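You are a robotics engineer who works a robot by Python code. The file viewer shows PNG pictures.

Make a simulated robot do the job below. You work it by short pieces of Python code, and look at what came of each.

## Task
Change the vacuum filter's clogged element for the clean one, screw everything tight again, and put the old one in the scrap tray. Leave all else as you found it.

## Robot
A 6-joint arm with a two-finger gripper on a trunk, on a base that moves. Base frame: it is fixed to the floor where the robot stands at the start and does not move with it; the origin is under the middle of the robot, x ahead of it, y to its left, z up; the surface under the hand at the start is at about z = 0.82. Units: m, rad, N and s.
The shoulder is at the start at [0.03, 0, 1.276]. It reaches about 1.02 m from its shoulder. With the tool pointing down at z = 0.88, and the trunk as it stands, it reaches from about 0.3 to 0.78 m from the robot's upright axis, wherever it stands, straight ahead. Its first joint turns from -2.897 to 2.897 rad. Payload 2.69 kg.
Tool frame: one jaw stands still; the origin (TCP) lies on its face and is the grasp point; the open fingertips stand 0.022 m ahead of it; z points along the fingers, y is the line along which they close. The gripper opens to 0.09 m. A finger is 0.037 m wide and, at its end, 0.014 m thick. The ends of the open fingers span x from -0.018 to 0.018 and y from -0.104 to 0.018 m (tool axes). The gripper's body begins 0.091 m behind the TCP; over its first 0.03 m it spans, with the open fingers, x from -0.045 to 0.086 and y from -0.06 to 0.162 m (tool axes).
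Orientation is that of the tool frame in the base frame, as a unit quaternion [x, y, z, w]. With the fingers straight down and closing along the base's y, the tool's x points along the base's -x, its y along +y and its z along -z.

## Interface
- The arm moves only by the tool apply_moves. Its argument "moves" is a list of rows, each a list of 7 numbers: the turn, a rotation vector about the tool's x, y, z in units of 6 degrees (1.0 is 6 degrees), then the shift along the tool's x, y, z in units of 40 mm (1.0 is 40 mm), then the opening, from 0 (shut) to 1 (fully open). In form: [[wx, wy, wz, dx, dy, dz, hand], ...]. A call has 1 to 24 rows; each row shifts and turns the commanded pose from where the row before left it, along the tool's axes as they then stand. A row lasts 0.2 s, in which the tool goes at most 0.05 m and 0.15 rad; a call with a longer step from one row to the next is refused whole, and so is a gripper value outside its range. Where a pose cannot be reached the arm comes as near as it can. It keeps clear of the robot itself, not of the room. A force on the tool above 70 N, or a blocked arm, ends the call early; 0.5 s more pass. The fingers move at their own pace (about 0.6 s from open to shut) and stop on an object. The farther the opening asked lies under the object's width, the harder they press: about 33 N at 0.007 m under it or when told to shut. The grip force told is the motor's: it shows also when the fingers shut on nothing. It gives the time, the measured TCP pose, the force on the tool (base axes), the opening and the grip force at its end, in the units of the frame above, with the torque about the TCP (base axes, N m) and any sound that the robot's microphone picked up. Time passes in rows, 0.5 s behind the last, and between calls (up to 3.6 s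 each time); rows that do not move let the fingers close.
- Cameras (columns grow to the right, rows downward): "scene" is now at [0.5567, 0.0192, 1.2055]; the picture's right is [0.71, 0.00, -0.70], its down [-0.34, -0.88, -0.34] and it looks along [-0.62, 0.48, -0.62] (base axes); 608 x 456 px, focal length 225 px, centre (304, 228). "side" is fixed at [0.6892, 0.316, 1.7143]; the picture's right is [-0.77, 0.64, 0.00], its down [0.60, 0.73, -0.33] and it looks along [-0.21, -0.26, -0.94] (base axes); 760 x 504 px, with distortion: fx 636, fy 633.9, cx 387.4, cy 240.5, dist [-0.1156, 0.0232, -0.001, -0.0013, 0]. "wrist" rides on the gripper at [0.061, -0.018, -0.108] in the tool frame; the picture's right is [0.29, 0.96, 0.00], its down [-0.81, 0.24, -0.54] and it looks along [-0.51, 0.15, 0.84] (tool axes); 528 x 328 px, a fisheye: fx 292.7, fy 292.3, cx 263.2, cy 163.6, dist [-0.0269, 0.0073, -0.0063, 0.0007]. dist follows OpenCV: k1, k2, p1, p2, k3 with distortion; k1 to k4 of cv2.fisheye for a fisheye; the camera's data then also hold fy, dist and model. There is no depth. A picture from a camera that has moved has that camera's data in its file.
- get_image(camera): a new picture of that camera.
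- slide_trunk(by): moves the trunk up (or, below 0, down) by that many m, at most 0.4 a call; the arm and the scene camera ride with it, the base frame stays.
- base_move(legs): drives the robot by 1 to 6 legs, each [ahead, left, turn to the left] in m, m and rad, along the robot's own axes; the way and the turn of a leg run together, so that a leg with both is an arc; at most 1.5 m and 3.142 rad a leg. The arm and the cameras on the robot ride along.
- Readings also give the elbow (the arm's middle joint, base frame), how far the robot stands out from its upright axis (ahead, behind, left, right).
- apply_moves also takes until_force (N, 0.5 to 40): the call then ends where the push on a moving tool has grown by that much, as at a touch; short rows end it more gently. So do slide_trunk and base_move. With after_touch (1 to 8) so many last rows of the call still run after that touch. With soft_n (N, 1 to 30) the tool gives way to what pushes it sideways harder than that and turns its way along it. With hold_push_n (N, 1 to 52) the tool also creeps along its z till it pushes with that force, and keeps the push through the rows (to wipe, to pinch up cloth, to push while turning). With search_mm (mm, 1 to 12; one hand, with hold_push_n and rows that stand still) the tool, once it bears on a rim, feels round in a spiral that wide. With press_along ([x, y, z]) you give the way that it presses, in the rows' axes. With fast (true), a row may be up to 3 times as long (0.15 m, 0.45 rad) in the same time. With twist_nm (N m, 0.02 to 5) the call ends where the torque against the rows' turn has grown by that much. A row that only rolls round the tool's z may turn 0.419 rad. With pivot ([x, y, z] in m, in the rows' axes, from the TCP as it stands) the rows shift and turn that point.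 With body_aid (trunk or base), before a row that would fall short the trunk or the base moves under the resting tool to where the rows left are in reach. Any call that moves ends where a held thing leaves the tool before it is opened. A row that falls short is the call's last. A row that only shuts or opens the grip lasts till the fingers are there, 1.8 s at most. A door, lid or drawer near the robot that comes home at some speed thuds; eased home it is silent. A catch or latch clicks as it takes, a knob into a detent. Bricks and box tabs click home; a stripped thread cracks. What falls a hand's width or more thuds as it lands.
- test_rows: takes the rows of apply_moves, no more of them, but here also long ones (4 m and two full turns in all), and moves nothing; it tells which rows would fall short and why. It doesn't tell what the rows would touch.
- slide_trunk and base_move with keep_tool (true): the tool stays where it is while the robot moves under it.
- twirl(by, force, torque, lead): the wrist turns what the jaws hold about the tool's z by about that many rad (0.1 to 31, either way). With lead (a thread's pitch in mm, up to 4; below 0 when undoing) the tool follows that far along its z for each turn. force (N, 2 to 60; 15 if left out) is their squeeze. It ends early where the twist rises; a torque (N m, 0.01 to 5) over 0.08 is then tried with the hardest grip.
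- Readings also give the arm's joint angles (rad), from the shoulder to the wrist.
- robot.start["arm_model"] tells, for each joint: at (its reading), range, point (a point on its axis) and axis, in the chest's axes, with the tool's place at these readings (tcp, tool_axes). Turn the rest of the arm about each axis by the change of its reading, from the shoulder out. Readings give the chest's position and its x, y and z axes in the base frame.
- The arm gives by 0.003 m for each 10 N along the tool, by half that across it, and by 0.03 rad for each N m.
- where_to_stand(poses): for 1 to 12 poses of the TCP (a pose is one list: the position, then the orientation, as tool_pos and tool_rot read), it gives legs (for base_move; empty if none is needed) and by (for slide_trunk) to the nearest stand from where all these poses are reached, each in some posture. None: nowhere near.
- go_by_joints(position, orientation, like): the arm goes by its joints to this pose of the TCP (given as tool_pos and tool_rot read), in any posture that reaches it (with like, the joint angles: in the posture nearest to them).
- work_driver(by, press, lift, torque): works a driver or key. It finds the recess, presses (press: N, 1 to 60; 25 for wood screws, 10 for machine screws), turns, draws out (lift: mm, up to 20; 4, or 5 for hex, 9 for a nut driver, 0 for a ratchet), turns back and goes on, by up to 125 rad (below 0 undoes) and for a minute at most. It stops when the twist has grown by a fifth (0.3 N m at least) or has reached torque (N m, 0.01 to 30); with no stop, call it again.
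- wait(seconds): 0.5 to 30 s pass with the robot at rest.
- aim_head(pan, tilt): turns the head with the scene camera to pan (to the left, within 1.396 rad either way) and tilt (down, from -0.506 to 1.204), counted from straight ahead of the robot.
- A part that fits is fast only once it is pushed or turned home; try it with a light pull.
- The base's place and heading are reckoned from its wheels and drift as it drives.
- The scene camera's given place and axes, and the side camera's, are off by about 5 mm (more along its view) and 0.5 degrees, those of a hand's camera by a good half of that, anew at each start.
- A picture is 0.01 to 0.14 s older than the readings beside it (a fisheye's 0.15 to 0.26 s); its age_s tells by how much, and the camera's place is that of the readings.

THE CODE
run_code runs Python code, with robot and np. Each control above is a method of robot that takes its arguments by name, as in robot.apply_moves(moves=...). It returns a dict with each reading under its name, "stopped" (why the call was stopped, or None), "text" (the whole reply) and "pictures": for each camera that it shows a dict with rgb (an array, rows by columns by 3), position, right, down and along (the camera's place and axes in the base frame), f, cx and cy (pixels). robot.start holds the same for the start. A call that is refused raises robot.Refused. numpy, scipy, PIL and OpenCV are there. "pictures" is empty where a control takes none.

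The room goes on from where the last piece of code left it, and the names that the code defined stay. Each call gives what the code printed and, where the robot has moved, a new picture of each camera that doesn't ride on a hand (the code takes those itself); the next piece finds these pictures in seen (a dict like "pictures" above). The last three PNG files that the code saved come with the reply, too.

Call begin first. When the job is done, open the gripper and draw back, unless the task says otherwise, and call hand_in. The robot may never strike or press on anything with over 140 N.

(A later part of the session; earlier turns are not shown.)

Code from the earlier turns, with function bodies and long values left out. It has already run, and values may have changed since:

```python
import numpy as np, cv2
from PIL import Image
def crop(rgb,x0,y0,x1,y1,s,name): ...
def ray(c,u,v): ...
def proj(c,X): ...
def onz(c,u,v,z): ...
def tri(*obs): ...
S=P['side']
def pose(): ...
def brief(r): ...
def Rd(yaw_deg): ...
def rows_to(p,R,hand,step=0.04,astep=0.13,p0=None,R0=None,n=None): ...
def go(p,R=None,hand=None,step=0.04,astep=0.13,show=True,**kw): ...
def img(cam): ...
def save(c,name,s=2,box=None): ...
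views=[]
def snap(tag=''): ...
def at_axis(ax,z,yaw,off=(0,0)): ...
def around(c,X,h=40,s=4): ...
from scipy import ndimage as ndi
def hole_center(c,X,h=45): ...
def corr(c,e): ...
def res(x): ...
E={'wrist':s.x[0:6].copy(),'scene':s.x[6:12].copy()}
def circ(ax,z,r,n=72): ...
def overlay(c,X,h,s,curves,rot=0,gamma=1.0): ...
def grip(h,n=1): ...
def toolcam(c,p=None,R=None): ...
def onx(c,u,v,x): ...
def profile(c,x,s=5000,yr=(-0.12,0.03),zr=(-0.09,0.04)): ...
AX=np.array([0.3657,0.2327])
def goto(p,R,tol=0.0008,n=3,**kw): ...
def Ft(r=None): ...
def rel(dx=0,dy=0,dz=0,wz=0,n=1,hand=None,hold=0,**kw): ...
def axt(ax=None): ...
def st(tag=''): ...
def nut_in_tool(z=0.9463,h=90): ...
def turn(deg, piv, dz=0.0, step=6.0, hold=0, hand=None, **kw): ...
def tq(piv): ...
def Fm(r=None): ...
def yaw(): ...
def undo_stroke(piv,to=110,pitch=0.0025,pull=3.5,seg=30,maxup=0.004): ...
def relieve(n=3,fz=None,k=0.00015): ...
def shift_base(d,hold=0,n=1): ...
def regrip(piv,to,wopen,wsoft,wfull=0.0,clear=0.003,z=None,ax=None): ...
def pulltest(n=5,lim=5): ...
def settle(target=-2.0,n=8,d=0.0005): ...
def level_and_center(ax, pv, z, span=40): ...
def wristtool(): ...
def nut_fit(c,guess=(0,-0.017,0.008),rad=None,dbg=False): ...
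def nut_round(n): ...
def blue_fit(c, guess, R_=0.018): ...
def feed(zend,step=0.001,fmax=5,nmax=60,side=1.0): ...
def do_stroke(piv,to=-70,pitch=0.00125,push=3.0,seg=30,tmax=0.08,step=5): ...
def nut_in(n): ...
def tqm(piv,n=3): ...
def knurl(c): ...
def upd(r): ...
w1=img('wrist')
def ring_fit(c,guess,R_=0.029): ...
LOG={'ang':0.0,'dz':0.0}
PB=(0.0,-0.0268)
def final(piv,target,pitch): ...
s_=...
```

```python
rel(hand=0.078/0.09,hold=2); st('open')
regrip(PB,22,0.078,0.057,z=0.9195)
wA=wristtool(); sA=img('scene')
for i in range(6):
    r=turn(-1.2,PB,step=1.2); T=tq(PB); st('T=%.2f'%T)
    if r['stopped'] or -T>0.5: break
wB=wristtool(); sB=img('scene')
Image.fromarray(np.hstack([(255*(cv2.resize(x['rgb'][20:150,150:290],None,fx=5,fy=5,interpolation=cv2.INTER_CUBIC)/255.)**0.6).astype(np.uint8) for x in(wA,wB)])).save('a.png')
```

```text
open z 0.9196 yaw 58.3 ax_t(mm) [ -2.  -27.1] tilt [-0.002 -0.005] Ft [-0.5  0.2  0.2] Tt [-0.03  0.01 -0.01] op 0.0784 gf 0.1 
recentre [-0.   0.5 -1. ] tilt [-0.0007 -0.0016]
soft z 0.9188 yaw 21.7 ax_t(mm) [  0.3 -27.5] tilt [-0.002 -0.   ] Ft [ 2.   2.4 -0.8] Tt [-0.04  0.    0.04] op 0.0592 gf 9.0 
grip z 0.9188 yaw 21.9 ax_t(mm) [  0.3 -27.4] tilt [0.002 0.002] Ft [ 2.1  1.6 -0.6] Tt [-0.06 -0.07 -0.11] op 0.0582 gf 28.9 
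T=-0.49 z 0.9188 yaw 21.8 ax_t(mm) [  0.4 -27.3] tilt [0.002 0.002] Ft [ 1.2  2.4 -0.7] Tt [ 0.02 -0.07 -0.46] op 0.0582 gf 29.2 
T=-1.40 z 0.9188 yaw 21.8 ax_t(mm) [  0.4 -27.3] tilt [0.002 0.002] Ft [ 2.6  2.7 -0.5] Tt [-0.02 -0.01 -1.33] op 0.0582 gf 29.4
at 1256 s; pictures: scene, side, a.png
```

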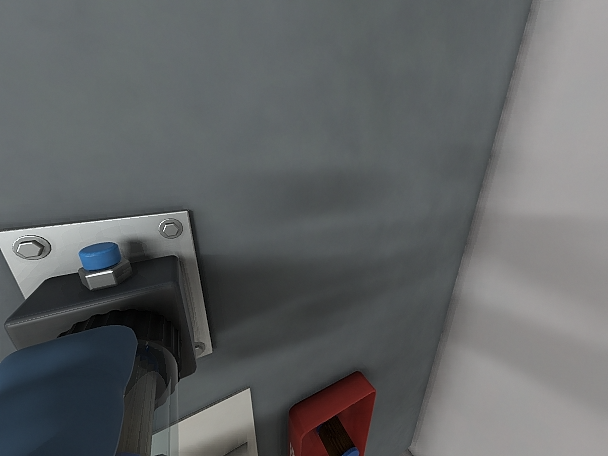

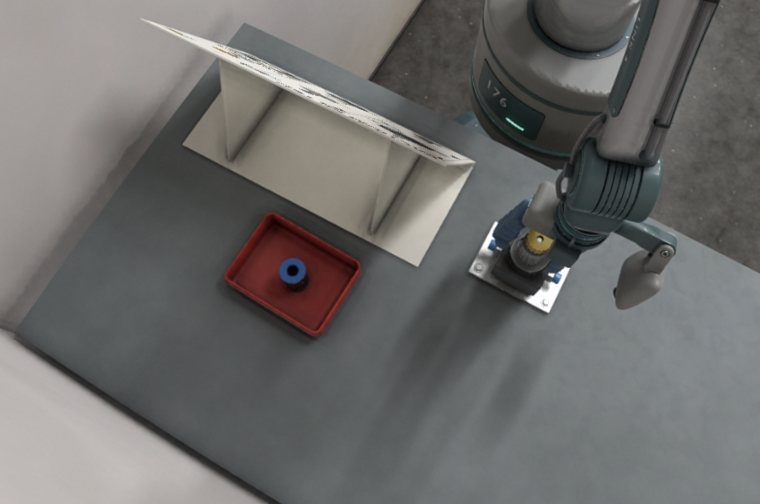

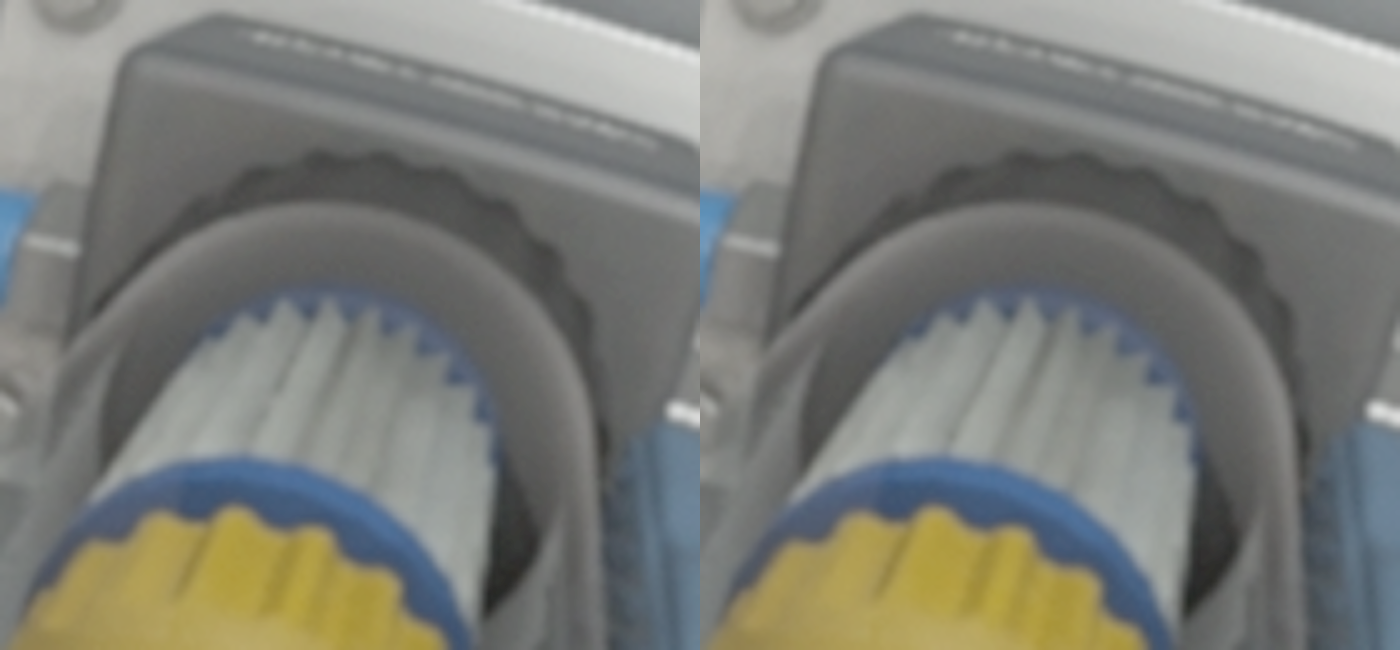

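```python
r=rel(hold=1); st('before T=%.2f'%tq(PB))
rel(hand=0.07/0.09,hold=2); st('open')
rel(hand=0.082/0.09,hold=1); rel(dy=0.004,hold=1)
r=rel(dz=-0.075,n=12,until_force=4); st('up')
r=rel(dz=-0.08,n=3)
r=go([0.62,0.304,1.08],Rd(40),hand=1.0)
r=upd(robot.aim_head(pan=1.1,tilt=0.0))
r=go([0.6191,0.3058,0.8807],Rd(40),step=0.03)
v=snap('side3')
ims=[]
for vv in (views[8],v):
    c=corr(vv['scene'],E['scene'])
    ims.append(overlay(c,[*AX,0.905],90,5,[circ(AX,0.9463,0.017,24),circ(AX,0.868,0.029,36)],rot=-1,gamma=0.6))
Image.fromarray(np.hstack(ims)).save('a.png')
```

```text
before T=-1.41 z 0.9188 yaw 21.8 ax_t(mm) [  0.4 -27.3] tilt [0.002 0.002] Ft [ 3.4  2.2 -0.7] Tt [-0.08 -0.15 -1.32] op 0.0581 gf 29.0 
open z 0.9188 yaw 21.9 ax_t(mm) [  0.4 -27.8] tilt [0. 0.] Ft [ 1.1  3.4 -1.3] Tt [ 0.05 -0.01 -0.02] op 0.0699 gf 0.1 
up z 0.9931 yaw 19.3 ax_t(mm) [  1.8 -31.4] tilt [-0.002 -0.   ] Ft [-0.4 -0.3  0.5] Tt [ 0.02 -0.   -0.01] op 0.0818 gf 0.1 
t 1266.0 pos [0.619, 0.3038, 1.082] yaw 39.9 z [ 0.0019  0.0007 -1.    ] F [-0.5, 0.2, 0.7] T [0.02, -0.02, 0.0] op 0.0901 gf 0.0 q [-0.476, 0.674, 0.0, 1.126, 0.0, 1.335, -0.22]  
t 1270.0 pos [0.6171, 0.3045, 0.8793] yaw 40.3 z [-0.0019 -0.0007 -1.    ] F [-0.3, 0.3, -0.4] T [0.01, -0.04, -0.01] op 0.0901 gf 0.0 q [-0.478, 0.866, 0.0, 1.342, 0.0, 0.93, -0.225]
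at 1271 s; pictures: scene, side, a.png
```

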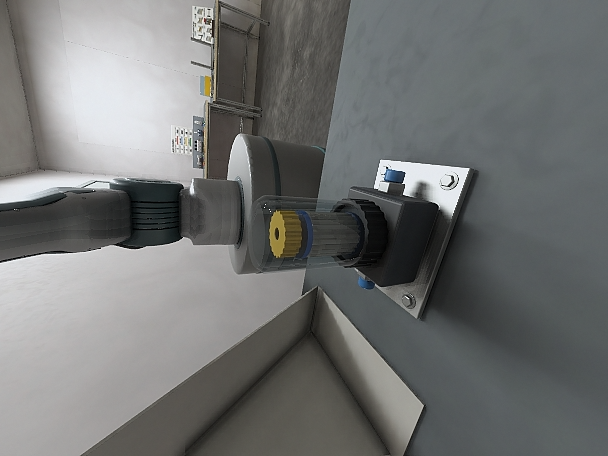

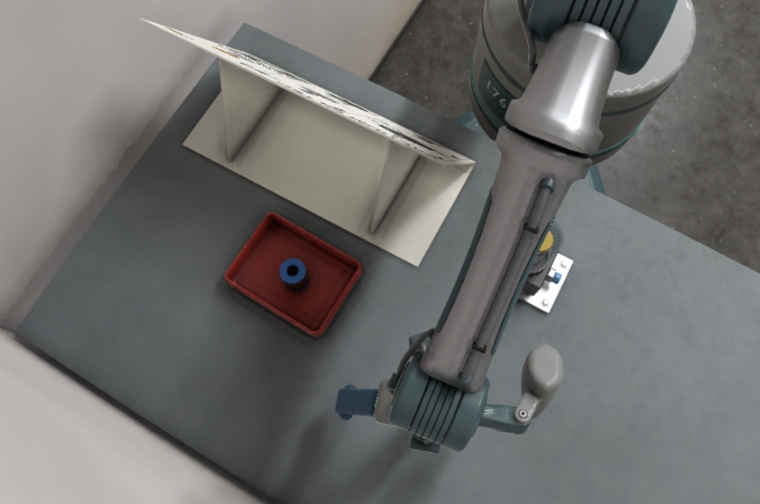

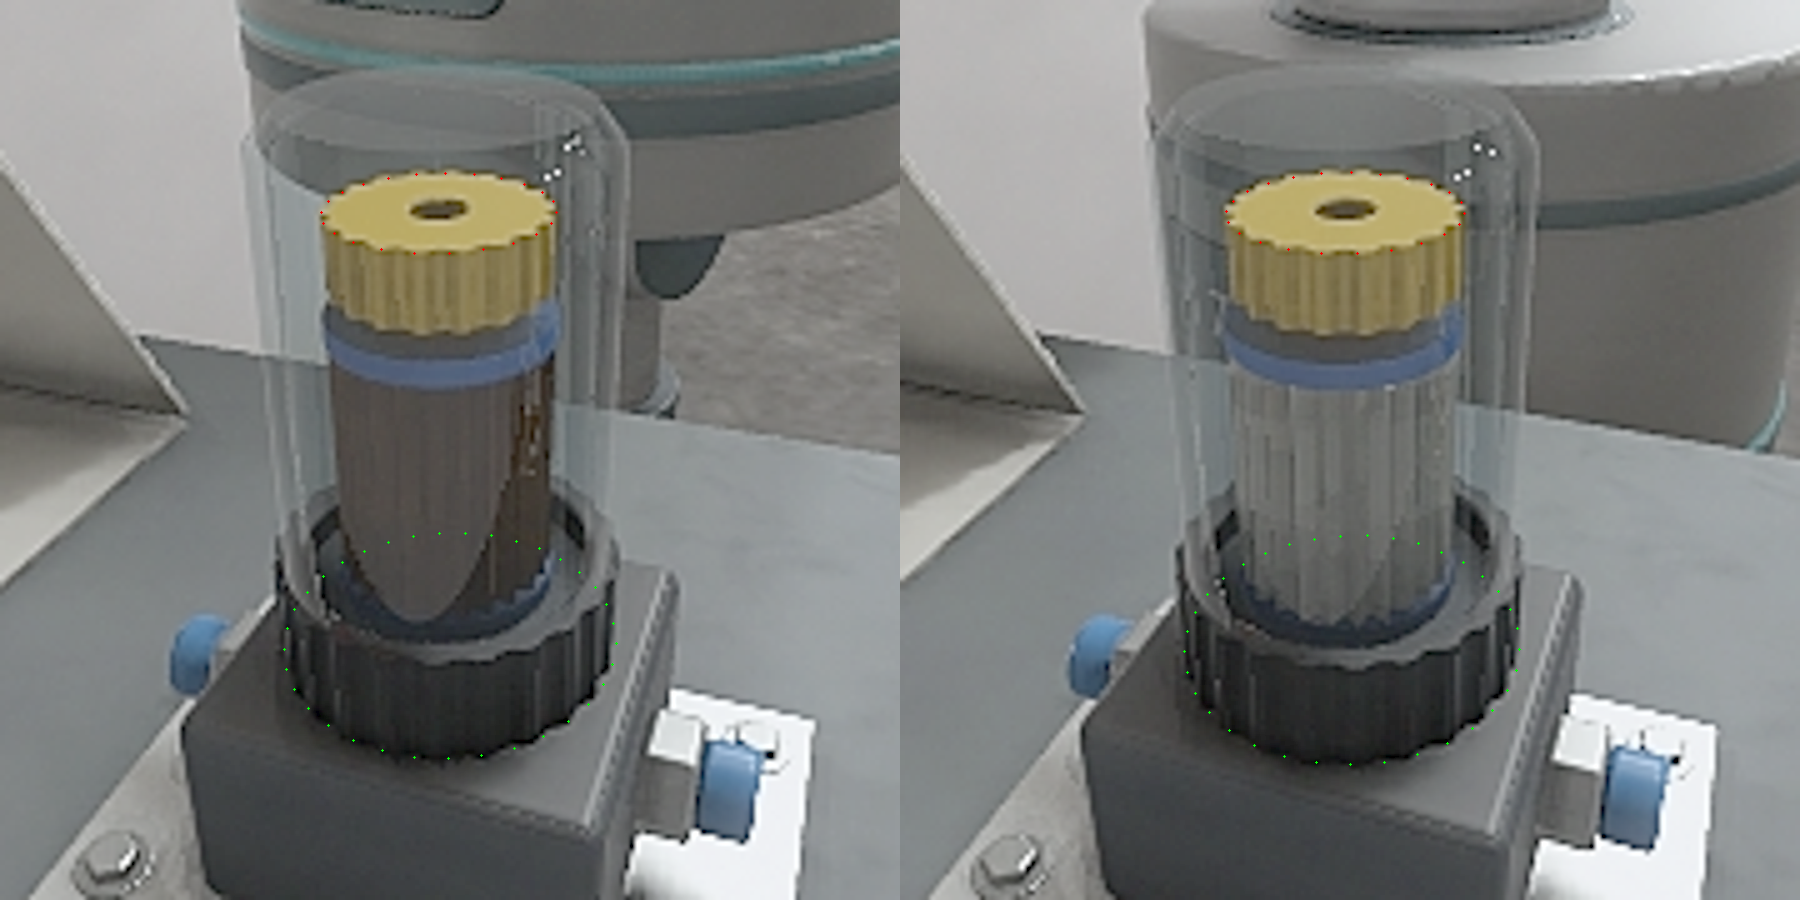

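```python
r=go([0.62,0.304,1.10],Rd(40),step=0.03)
r=upd(robot.aim_head(pan=-0.5,tilt=0.35))
p,R=at_axis(AX,1.10,22,off=(0,-0.02)); r=go(p,R,step=0.03)
p,R=at_axis(AX,1.0,22,off=(0,-0.02)); r=go(p,R,step=0.02)
v=snap('end')
def topdown(c,z=0.9463,h=0.06,s=6000):
    c=corr(c,E['wrist']); xs=np.arange(-h,h,1/s); X,Y=np.meshgrid(xs,xs)
    C=onz(c,*hole_center(c,[*AX,z],60),z)
    q=proj(c,np.stack([C[0]+Y.ravel(),C[1]+X.ravel(),np.full(X.size,z)],1)).astype(np.float32)
    im=cv2.remap(c['rgb'],q[:,0].reshape(X.shape),q[:,1].reshape(X.shape),cv2.INTER_CUBIC)
    a=im.astype(np.float32); y=(a[...,0]+a[...,1])/2-a[...,2]
    ts=np.radians(np.arange(-50,95,0.5)); vv=0
    for rr in(0.0164,0.0168,0.0172): vv=vv+ndi.map_coordinates(y,[(h+rr*np.cos(ts))*s,(h+rr*np.sin(ts))*s],order=1)
    vv=(vv-ndi.gaussian_filter1d(vv,25))*np.hanning(len(vv))
    return im,np.degrees(np.angle(np.sum(vv*np.exp(18j*ts))))/18
a,pa=topdown(w1); b,pb=topdown(v['wrist']); print('knurl phase after tightening, now',pa,pb)
Image.fromarray(np.hstack([a,b])).save('a.png')
r=go([0.36,0.26,1.20],Rd(22))
r=upd(robot.slide_trunk(by=0.2))
r=go([0.40,0.12,1.33],Rd(10),hand=1.0)
s2=img('side')
Image.fromarray(np.hstack([S['rgb'],s2['rgb']])).save('b.png')
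Image.fromarray(np.clip(np.abs(S['rgb'].astype(int)-s2['rgb'].astype(int))*3,0,255).astype(np.uint8)).save('c.png')
```

```text
t 1272.7 pos [0.6221, 0.3045, 1.0975] yaw 39.8 z [-0.0019 -0.0007 -1.    ] F [0.5, -0.6, -0.2] T [0.01, 0.02, 0.01] op 0.0901 gf 0.1 q [-0.475, 0.681, 0.0, 1.075, 0.0, 1.384, -0.222]  
t 1277.4 pos [0.3558, 0.253, 1.1007] yaw 22.1 z [ 0.0047 -0.0032 -1.    ] F [0.0, 0.0, -0.1] T [0.02, 0.01, 0.01] op 0.0901 gf 0.1 q [-0.66, 0.052, 0.0, 2.007, -0.003, 1.077, 0.276]  
t 1279.1 pos [0.3586, 0.2491, 1.0002] yaw 22.1 z [ 0.0027 -0.0035 -1.    ] F [-0.3, 0.2, 0.3] T [0.0, 0.02, -0.01] op 0.0901 gf 0.0 q [-0.649, 0.183, 0.0, 2.152, -0.003, 0.805, 0.264]  
knurl phase after tightening, now -8.406828346880793 -9.161703334237423
t 1281.7 pos [0.361, 0.258, 1.1988] yaw 21.9 z [-0.0059 -0.0011 -1.    ] F [0.1, 0.9, 1.0] T [0.03, -0.02, -0.02] op 0.0901 gf 0.0 q [-0.661, 0.01, 0.0, 1.785, 0.003, 1.349, 0.278]  
t 1286.0 pos [0.3997, 0.117, 1.3313] yaw 9.9 z [-0.0023  0.0038 -1.    ] F [0.3, 0.4, 1.0] T [0.01, -0.02, 0.0] op 0.0901 gf 0.1 q [-0.304, -0.031, 0.0, 2.012, 0.005, 1.161, 0.129]
at 1286 s; pictures: scene, side, a.png, b.png, c.png
```

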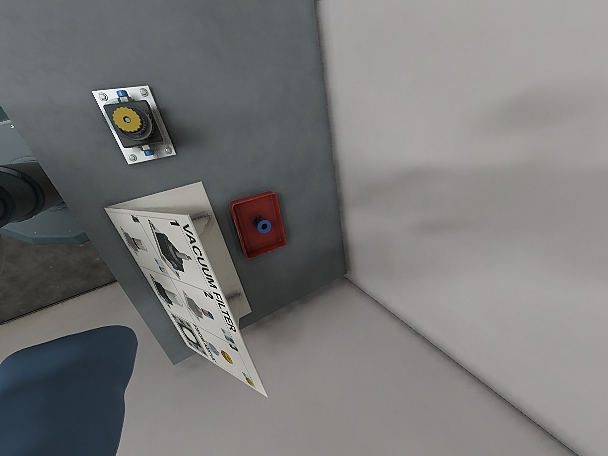

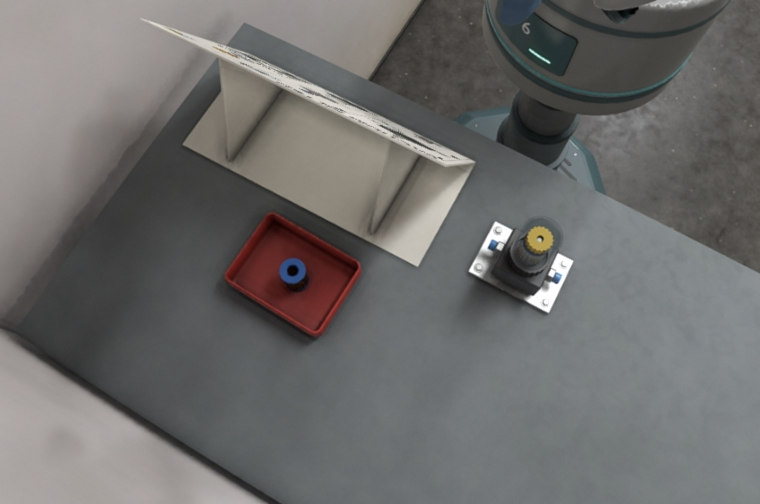

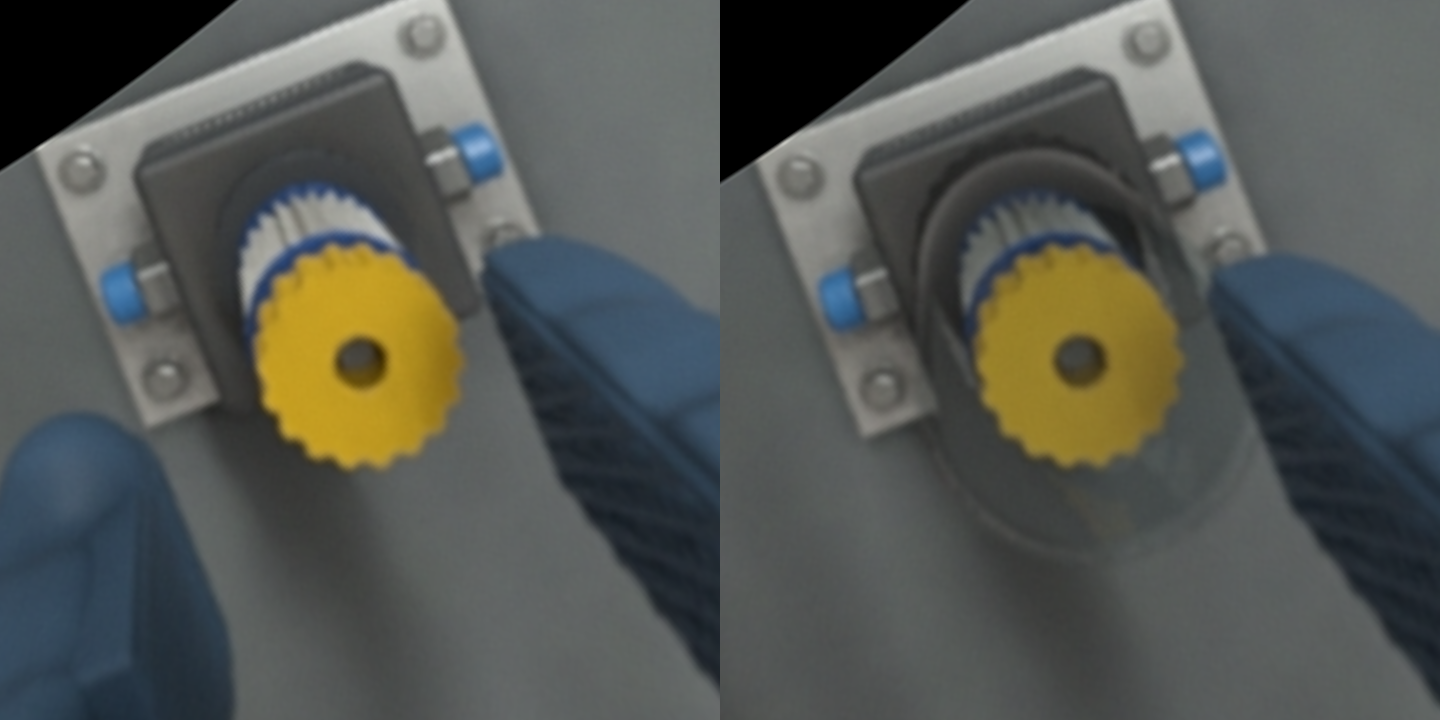

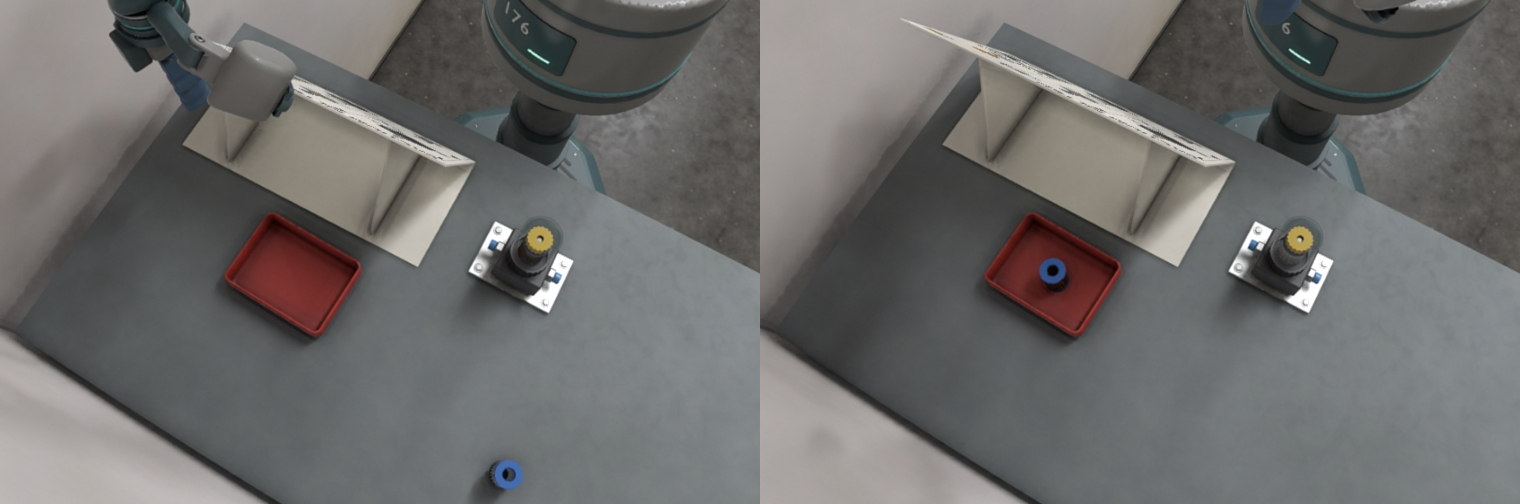

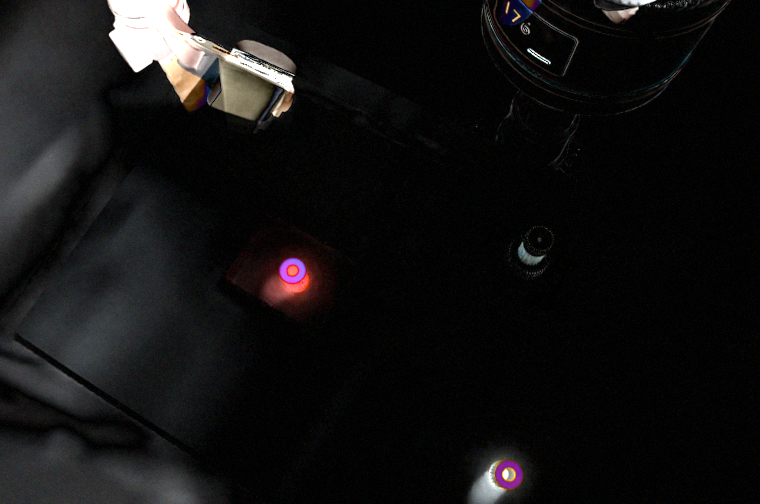

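Request:
hand_in()

```text
Handed in.
```

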